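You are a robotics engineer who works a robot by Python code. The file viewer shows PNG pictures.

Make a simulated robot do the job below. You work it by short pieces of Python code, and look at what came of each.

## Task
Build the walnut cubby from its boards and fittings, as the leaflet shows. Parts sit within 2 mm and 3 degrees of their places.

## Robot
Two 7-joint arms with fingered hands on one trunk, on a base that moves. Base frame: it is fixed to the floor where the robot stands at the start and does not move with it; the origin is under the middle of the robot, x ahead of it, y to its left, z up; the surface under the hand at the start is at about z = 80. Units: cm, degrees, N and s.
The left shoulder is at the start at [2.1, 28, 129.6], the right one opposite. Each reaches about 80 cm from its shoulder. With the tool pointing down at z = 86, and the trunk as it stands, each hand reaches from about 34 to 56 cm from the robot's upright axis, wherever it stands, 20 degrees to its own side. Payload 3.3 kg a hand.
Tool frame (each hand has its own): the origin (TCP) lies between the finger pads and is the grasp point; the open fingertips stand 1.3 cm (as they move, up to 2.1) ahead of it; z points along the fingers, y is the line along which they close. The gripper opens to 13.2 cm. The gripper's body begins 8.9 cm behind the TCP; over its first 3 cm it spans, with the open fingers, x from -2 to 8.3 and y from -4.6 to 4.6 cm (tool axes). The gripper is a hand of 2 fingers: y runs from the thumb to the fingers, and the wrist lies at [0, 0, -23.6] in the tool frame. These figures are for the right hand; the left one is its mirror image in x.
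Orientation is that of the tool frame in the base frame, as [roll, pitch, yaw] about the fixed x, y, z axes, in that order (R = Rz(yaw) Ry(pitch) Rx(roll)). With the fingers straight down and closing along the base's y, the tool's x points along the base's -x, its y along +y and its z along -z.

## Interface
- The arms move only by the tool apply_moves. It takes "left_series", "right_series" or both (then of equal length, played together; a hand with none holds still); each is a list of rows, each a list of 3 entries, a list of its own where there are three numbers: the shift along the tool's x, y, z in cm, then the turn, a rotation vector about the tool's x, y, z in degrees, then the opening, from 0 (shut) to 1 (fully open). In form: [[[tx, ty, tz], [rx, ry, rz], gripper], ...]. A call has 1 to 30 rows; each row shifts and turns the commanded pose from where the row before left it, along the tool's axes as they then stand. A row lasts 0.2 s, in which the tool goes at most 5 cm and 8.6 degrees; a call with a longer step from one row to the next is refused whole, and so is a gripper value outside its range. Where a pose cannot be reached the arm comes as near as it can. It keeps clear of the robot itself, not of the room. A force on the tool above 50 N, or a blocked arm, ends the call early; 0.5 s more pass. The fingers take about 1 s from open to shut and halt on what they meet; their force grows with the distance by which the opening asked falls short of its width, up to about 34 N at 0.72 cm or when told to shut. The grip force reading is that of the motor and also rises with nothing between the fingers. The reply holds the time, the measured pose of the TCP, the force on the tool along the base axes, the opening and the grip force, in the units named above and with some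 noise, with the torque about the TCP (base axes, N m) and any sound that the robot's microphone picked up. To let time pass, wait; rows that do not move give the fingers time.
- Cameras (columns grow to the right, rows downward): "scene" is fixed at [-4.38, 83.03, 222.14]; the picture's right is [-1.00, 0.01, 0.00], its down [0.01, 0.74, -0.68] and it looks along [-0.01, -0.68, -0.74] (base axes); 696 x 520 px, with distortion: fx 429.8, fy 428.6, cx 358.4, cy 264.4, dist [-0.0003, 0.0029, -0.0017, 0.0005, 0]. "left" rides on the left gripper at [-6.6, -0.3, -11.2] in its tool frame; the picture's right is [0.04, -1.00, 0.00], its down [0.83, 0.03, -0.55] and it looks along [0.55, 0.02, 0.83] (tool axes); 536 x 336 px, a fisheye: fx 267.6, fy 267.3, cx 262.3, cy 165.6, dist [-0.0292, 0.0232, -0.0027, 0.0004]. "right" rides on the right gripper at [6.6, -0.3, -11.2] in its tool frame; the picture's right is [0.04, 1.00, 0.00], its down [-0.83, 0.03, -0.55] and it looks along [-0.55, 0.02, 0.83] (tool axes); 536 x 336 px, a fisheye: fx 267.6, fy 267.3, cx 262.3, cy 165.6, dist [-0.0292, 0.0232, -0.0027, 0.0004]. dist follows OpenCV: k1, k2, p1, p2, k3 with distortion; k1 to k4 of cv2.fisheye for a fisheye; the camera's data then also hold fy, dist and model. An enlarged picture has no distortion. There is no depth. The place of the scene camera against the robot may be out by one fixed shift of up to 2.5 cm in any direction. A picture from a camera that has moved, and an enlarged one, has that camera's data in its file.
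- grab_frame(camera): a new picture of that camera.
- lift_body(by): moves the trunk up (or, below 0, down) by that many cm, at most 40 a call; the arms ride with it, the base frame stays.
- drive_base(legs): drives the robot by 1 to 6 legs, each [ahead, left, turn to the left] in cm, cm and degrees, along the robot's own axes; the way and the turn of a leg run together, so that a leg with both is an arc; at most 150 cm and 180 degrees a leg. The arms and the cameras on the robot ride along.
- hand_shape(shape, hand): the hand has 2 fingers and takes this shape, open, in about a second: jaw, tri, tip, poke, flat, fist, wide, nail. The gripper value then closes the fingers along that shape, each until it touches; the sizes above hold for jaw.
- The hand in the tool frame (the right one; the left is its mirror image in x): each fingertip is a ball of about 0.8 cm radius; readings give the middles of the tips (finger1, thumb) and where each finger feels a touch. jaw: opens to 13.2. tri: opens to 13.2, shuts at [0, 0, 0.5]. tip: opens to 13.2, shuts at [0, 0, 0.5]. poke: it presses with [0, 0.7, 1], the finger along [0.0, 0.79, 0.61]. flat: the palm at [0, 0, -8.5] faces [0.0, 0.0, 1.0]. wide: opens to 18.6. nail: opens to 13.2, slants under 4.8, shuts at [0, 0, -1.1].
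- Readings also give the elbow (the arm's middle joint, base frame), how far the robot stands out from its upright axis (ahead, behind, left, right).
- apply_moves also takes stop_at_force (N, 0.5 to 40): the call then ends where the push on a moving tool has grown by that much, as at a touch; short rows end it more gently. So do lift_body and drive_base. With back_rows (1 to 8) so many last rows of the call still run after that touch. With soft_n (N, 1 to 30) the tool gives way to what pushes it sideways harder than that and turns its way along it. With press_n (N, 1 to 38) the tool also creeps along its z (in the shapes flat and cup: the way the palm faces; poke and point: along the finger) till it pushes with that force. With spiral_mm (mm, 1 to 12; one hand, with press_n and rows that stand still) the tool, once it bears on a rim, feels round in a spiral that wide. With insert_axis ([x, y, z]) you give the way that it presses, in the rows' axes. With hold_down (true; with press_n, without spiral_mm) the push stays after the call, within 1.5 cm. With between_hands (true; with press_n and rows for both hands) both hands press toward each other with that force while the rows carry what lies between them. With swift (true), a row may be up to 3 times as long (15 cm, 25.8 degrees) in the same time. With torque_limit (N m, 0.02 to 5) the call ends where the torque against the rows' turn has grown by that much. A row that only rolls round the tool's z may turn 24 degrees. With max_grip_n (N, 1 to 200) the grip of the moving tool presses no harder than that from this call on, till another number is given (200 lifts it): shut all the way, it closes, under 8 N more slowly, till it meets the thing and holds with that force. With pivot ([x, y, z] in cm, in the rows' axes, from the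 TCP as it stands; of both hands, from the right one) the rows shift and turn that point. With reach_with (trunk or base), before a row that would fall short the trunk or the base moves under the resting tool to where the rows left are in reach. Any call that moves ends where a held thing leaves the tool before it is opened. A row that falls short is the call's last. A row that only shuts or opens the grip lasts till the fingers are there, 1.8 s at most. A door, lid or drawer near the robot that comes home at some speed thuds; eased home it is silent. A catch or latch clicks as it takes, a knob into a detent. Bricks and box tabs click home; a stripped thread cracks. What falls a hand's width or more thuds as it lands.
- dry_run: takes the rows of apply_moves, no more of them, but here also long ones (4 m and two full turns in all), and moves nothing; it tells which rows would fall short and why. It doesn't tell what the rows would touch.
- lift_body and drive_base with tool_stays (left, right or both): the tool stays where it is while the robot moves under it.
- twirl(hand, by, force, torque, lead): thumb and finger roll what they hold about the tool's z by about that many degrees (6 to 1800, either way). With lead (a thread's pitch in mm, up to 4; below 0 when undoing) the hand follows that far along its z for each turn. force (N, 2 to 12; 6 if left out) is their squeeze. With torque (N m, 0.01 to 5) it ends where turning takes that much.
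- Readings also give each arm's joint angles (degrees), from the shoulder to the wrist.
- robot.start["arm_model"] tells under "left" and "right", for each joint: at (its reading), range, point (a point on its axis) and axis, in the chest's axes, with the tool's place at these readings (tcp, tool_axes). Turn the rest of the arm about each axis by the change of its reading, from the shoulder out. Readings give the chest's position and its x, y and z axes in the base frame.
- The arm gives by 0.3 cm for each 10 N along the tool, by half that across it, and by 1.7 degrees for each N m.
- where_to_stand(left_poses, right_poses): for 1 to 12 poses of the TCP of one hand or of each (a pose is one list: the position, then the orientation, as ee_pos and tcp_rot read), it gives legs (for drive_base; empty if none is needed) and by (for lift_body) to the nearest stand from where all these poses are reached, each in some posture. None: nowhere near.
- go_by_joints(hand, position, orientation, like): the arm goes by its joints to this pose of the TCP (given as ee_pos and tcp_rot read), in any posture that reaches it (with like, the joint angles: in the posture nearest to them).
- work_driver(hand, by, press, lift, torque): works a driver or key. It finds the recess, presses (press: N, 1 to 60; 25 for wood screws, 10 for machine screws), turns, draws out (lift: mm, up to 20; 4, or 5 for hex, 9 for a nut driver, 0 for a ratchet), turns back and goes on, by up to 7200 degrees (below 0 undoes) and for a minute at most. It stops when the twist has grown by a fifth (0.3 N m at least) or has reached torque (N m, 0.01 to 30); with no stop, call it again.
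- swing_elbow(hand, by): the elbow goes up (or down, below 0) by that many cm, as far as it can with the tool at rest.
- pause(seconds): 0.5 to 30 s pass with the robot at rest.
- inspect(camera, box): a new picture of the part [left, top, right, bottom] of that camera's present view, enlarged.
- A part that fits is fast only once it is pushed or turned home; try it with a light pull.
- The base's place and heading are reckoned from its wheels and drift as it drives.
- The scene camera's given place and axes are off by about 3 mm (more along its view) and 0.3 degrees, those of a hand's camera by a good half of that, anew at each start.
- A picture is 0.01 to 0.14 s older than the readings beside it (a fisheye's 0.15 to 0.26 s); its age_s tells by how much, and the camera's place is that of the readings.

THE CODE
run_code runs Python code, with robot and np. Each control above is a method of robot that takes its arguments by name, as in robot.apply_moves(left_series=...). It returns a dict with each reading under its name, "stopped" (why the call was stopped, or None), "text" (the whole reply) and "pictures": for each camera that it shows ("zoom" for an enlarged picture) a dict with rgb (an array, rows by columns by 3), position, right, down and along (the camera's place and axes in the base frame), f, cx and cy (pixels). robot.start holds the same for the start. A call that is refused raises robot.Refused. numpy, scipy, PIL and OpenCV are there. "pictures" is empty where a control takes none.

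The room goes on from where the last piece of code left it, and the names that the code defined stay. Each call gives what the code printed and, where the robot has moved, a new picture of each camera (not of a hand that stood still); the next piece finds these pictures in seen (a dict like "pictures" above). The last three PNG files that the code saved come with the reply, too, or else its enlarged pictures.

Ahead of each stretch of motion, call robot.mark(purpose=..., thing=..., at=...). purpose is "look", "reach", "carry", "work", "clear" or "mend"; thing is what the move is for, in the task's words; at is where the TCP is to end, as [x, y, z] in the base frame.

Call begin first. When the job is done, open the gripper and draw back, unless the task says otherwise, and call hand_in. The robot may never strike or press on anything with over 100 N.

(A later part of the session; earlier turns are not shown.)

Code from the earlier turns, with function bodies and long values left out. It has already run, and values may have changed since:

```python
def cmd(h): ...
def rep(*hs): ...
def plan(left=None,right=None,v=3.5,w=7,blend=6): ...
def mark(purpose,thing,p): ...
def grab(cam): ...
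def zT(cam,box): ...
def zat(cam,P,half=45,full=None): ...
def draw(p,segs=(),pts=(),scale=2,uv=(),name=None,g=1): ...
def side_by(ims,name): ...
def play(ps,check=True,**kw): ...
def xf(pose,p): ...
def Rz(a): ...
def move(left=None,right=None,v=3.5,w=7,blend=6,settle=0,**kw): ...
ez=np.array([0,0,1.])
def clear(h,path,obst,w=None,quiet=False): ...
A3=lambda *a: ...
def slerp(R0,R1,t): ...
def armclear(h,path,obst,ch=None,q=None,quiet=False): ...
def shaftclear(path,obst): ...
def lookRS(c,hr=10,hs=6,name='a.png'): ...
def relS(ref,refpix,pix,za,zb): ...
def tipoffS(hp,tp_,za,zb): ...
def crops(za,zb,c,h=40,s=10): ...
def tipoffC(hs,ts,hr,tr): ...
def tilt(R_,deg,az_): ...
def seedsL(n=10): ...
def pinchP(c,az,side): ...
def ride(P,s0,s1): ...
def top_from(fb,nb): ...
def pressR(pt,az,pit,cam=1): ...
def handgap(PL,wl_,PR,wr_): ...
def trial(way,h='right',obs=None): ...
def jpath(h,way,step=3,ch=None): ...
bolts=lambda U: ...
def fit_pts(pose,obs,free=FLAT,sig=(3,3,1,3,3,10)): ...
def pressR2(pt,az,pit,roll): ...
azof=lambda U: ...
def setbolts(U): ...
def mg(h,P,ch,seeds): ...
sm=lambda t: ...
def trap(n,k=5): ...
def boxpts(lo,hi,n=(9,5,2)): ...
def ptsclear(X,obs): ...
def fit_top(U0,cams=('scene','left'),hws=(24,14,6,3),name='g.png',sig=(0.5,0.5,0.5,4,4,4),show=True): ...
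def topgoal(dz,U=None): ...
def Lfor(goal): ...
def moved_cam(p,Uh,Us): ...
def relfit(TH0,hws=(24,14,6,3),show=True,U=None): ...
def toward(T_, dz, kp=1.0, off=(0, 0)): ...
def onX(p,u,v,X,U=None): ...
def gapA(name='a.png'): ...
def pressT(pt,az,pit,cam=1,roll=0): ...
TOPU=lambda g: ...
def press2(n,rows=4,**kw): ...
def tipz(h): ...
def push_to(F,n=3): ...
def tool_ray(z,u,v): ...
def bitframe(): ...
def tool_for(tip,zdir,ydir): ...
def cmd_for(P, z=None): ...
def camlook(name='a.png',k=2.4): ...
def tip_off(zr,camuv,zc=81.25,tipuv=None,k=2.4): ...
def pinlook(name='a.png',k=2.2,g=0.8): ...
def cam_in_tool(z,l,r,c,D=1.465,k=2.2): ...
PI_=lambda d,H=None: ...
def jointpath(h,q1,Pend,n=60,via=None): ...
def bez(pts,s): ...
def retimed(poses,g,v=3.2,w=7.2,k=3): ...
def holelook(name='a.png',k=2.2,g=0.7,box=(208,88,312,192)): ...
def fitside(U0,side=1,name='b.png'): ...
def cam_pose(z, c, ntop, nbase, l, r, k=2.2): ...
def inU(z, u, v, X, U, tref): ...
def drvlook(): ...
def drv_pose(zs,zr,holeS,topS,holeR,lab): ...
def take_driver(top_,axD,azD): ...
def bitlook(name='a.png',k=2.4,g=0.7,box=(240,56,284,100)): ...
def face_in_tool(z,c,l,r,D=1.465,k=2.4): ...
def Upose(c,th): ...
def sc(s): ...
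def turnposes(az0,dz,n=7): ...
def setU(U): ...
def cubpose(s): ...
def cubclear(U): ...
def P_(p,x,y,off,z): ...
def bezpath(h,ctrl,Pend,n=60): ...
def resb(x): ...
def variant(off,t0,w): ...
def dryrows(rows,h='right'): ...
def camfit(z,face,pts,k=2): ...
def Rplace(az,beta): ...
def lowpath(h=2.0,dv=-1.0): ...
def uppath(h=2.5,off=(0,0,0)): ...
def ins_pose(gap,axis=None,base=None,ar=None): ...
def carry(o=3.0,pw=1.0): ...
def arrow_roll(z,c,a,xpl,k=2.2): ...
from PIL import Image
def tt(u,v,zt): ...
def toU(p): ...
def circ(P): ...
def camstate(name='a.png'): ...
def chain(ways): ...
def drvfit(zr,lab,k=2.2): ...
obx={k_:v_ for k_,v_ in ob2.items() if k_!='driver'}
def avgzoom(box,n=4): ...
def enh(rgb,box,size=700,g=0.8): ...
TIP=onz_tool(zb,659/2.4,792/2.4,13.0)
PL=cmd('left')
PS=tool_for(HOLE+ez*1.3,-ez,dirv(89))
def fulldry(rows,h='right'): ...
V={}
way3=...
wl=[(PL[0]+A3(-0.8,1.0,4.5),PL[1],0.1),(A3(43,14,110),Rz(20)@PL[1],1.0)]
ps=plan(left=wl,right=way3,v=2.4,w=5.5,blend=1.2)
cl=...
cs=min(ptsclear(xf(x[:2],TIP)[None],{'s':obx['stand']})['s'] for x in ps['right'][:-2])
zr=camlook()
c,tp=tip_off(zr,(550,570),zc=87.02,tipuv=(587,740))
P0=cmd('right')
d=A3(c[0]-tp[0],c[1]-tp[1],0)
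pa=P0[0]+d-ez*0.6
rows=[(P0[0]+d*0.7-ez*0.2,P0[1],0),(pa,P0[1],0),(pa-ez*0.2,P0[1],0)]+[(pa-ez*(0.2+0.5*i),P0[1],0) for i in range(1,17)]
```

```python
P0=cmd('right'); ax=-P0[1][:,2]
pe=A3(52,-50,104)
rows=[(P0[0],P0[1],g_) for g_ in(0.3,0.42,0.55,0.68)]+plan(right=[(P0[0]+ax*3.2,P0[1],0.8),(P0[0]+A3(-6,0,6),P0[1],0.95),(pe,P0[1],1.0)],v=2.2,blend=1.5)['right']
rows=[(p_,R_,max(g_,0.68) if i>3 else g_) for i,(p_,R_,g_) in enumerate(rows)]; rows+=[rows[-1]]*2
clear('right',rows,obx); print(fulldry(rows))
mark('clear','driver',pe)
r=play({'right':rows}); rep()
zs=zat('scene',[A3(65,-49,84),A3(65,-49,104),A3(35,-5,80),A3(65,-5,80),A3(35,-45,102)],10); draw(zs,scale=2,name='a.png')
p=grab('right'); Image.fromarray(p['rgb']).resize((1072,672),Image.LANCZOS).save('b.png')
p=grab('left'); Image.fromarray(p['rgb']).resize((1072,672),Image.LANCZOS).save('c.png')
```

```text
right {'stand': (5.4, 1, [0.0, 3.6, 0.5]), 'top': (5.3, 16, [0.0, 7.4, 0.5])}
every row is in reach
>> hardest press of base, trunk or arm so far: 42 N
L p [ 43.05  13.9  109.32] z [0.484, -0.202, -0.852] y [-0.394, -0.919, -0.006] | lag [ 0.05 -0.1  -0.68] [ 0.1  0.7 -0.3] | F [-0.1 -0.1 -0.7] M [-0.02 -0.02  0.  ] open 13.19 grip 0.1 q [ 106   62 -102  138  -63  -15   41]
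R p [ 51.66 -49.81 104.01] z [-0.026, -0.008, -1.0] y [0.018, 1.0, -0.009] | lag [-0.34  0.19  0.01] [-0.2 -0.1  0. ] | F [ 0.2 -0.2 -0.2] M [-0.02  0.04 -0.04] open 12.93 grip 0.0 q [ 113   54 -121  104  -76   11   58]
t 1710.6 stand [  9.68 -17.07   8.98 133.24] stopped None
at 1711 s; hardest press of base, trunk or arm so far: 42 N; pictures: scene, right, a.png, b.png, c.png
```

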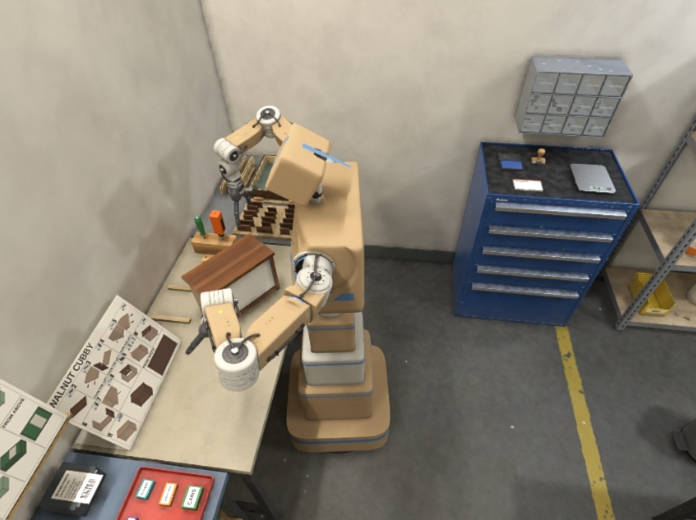

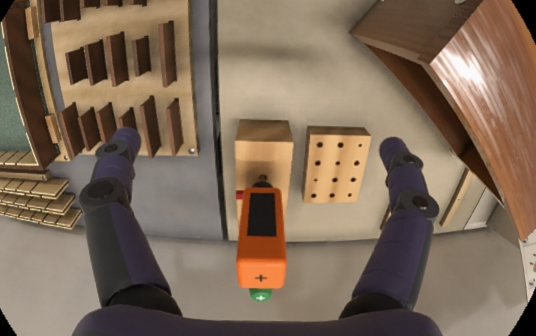

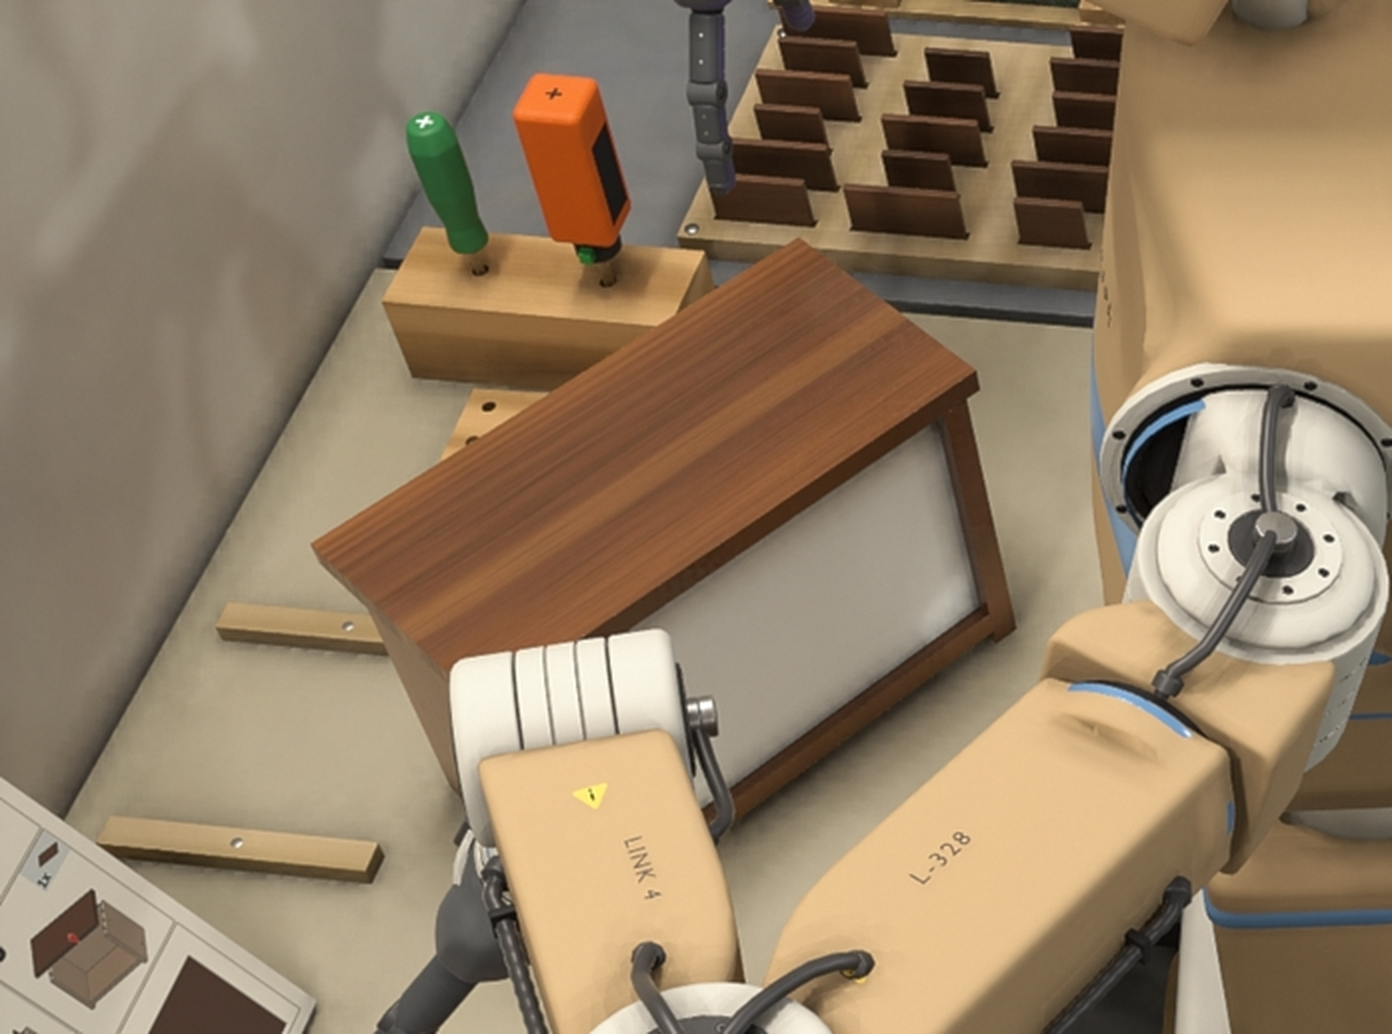

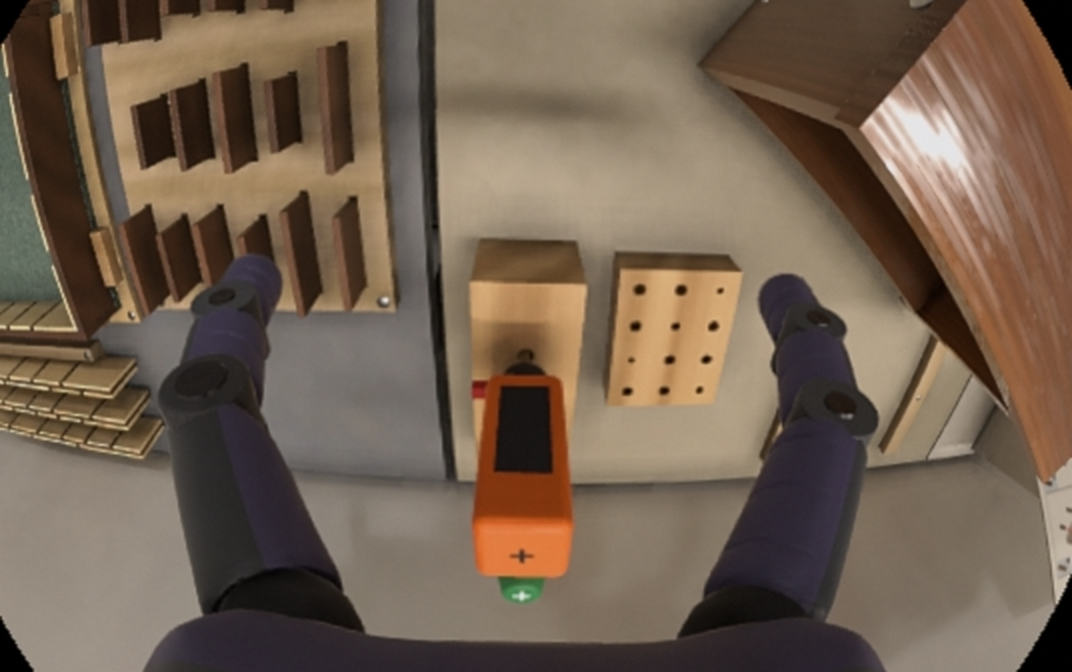

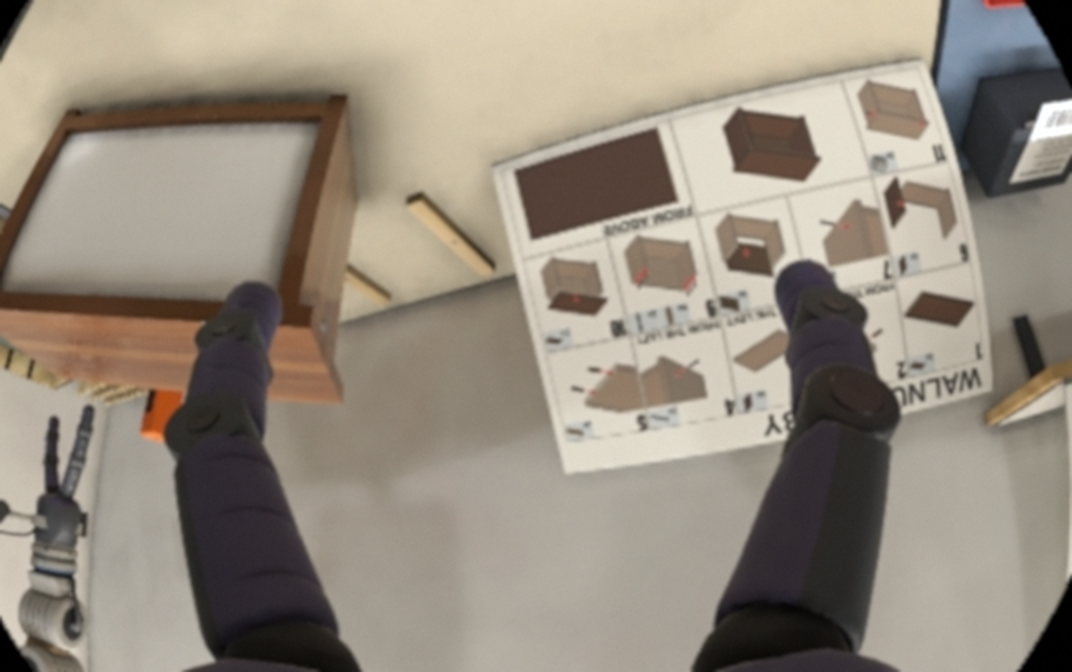

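```python
a=zT('left',[135,135,195,195]); b=zT('left',[135,35,195,95]); c=zT('left',[10,35,70,95]); d=zT('left',[0,115,60,175])
side_by([draw(x,scale=0.9,g=0.7).rotate(180) for x in(a,b,c,d)],'a.png')
e=zT('left',[240,20,500,250]); draw(e,scale=2.6).rotate(180).save('b.png')
e2=zT('right',[340,0,480,110]); e3=zT('right',[420,120,530,230]); side_by([draw(x,scale=1.7,g=0.6) for x in(e2,e3)],'c.png')
```

```text
at 1711 s; hardest press of base, trunk or arm so far: 42 N; pictures: a.png, b.png, c.png
```

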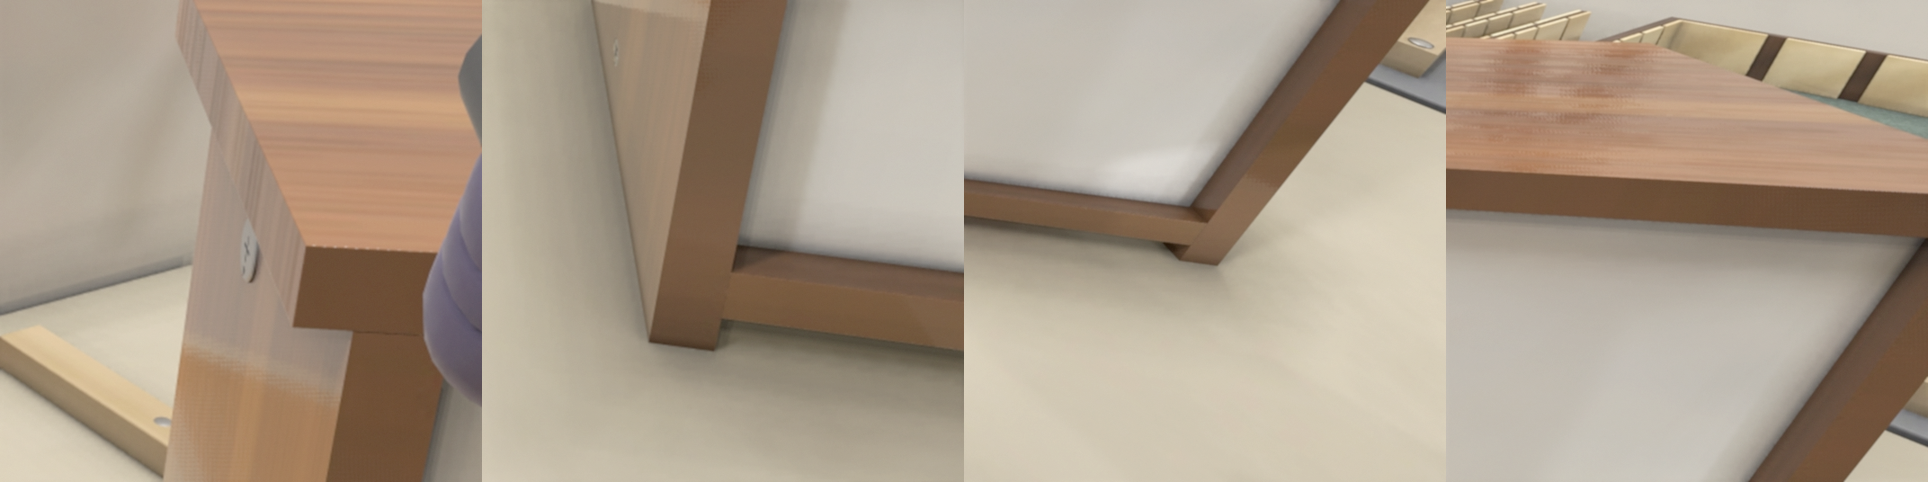

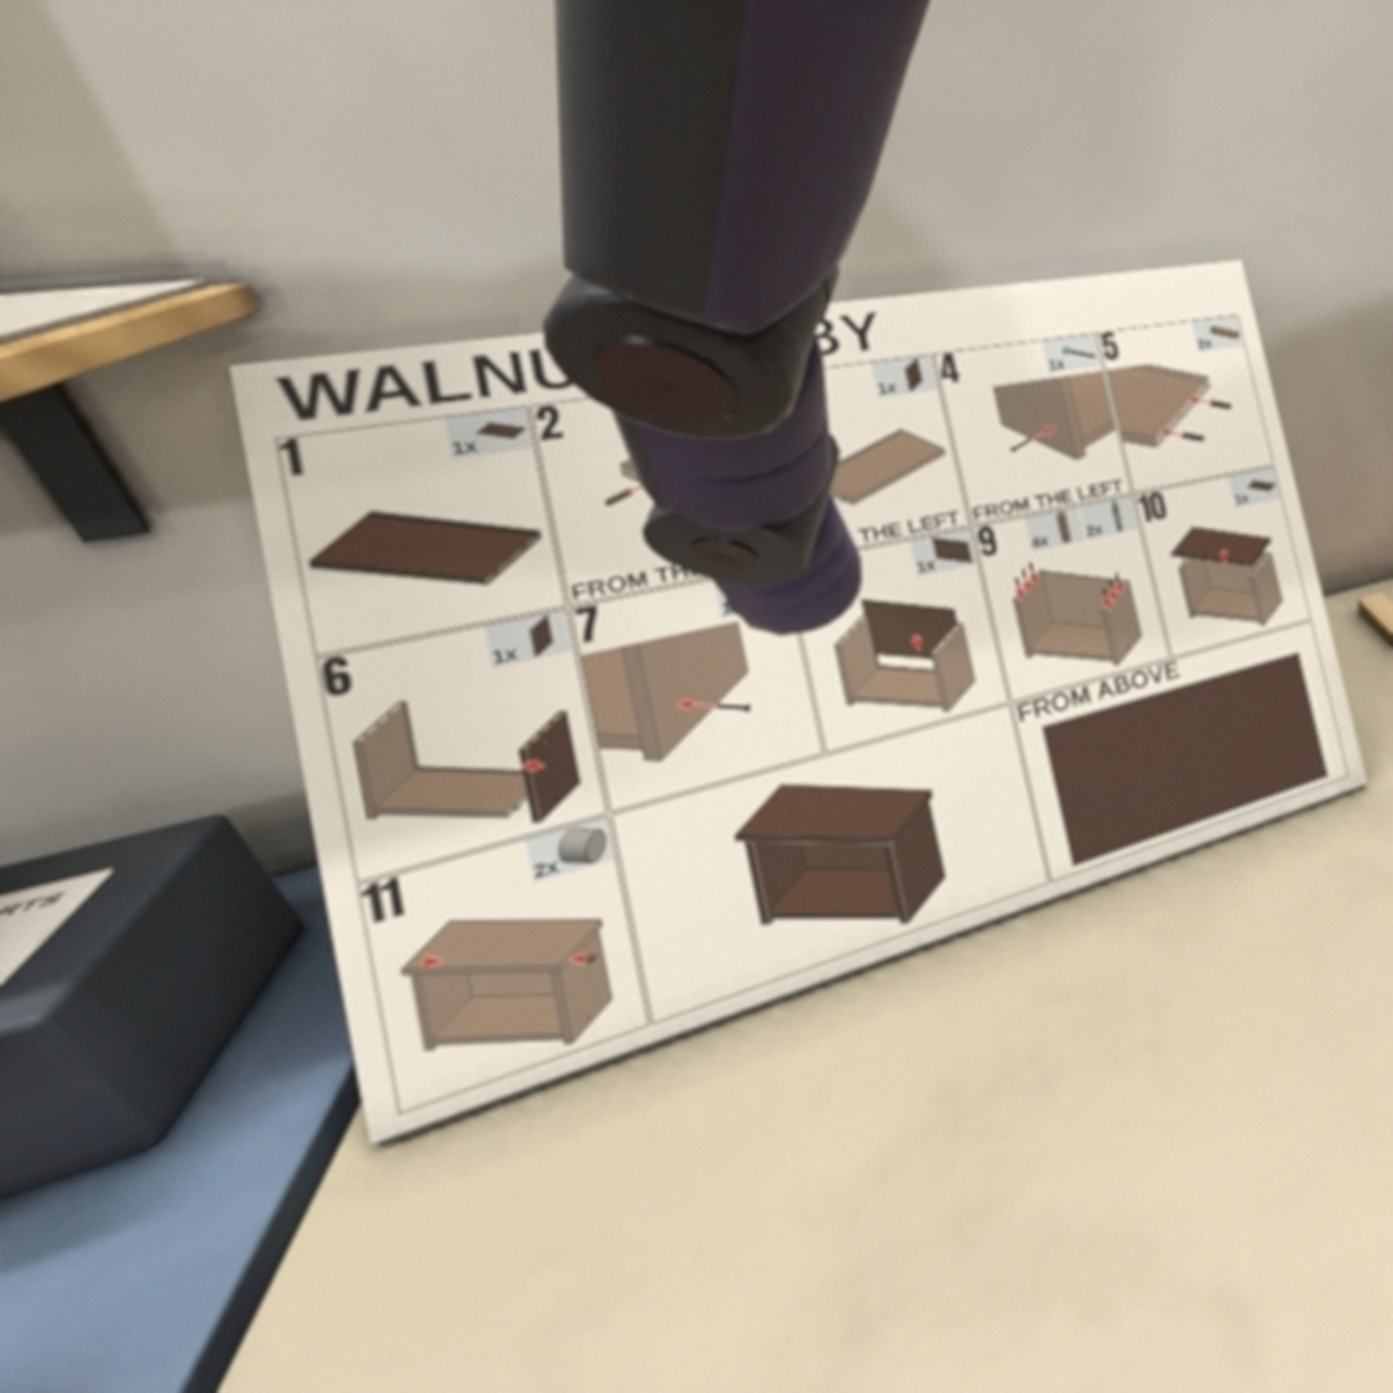

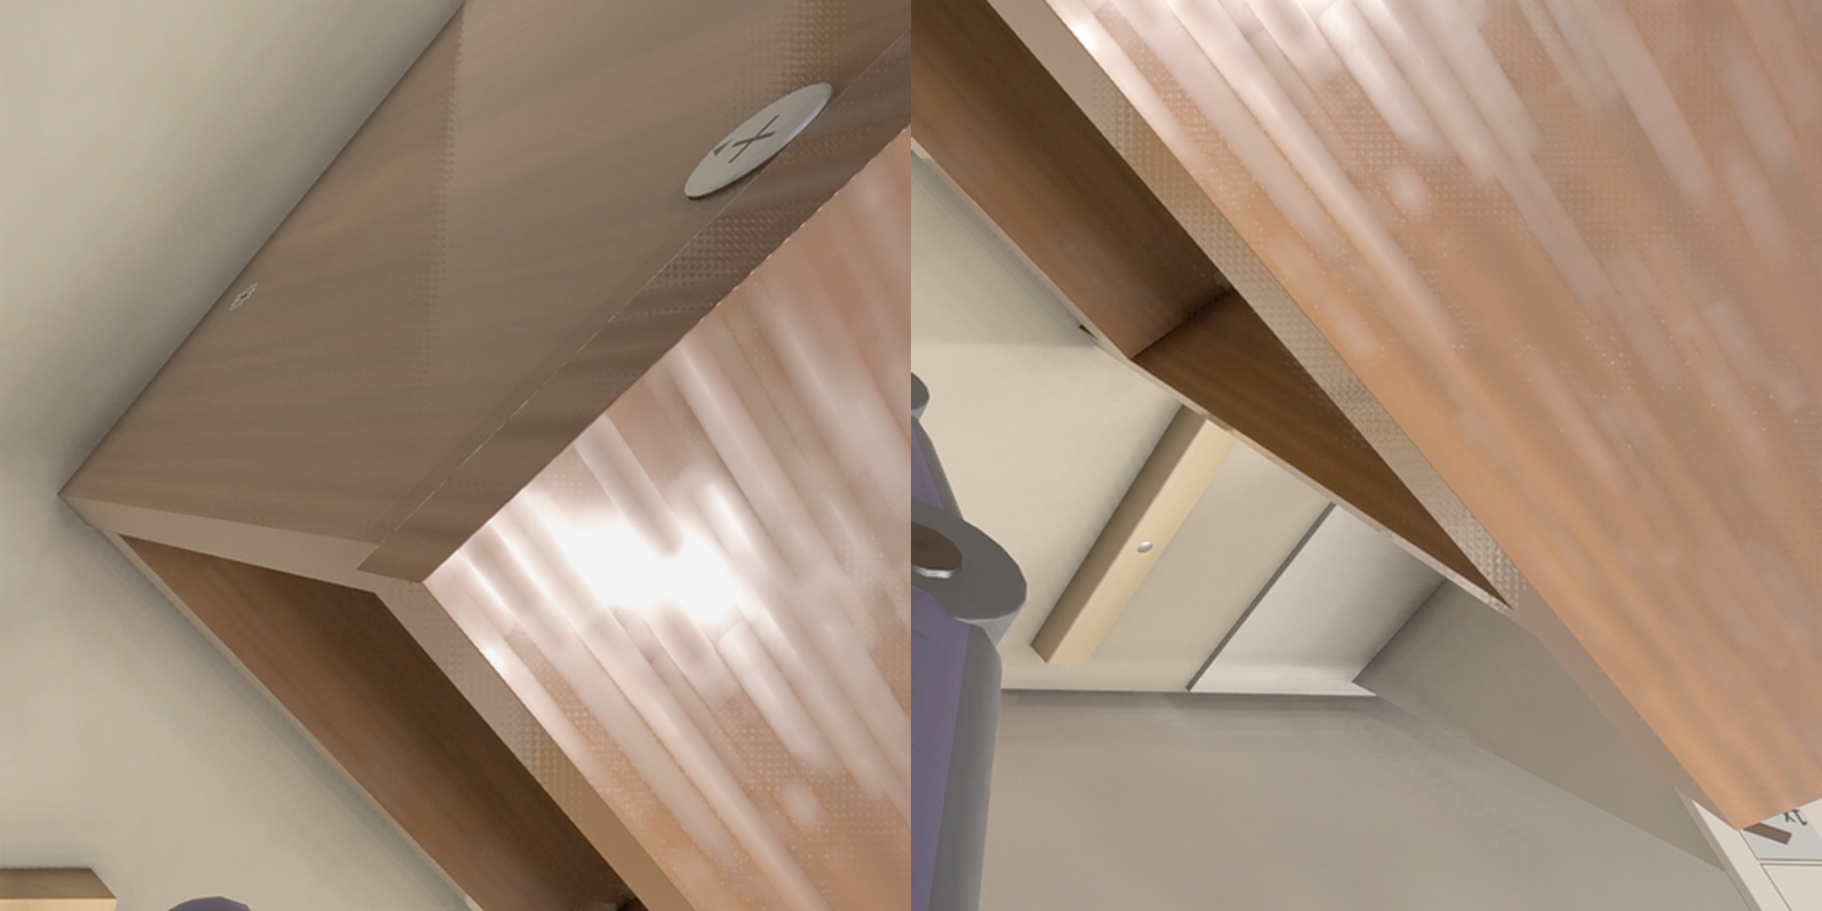

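Request:
hand_in()

```text
Handed in.
```

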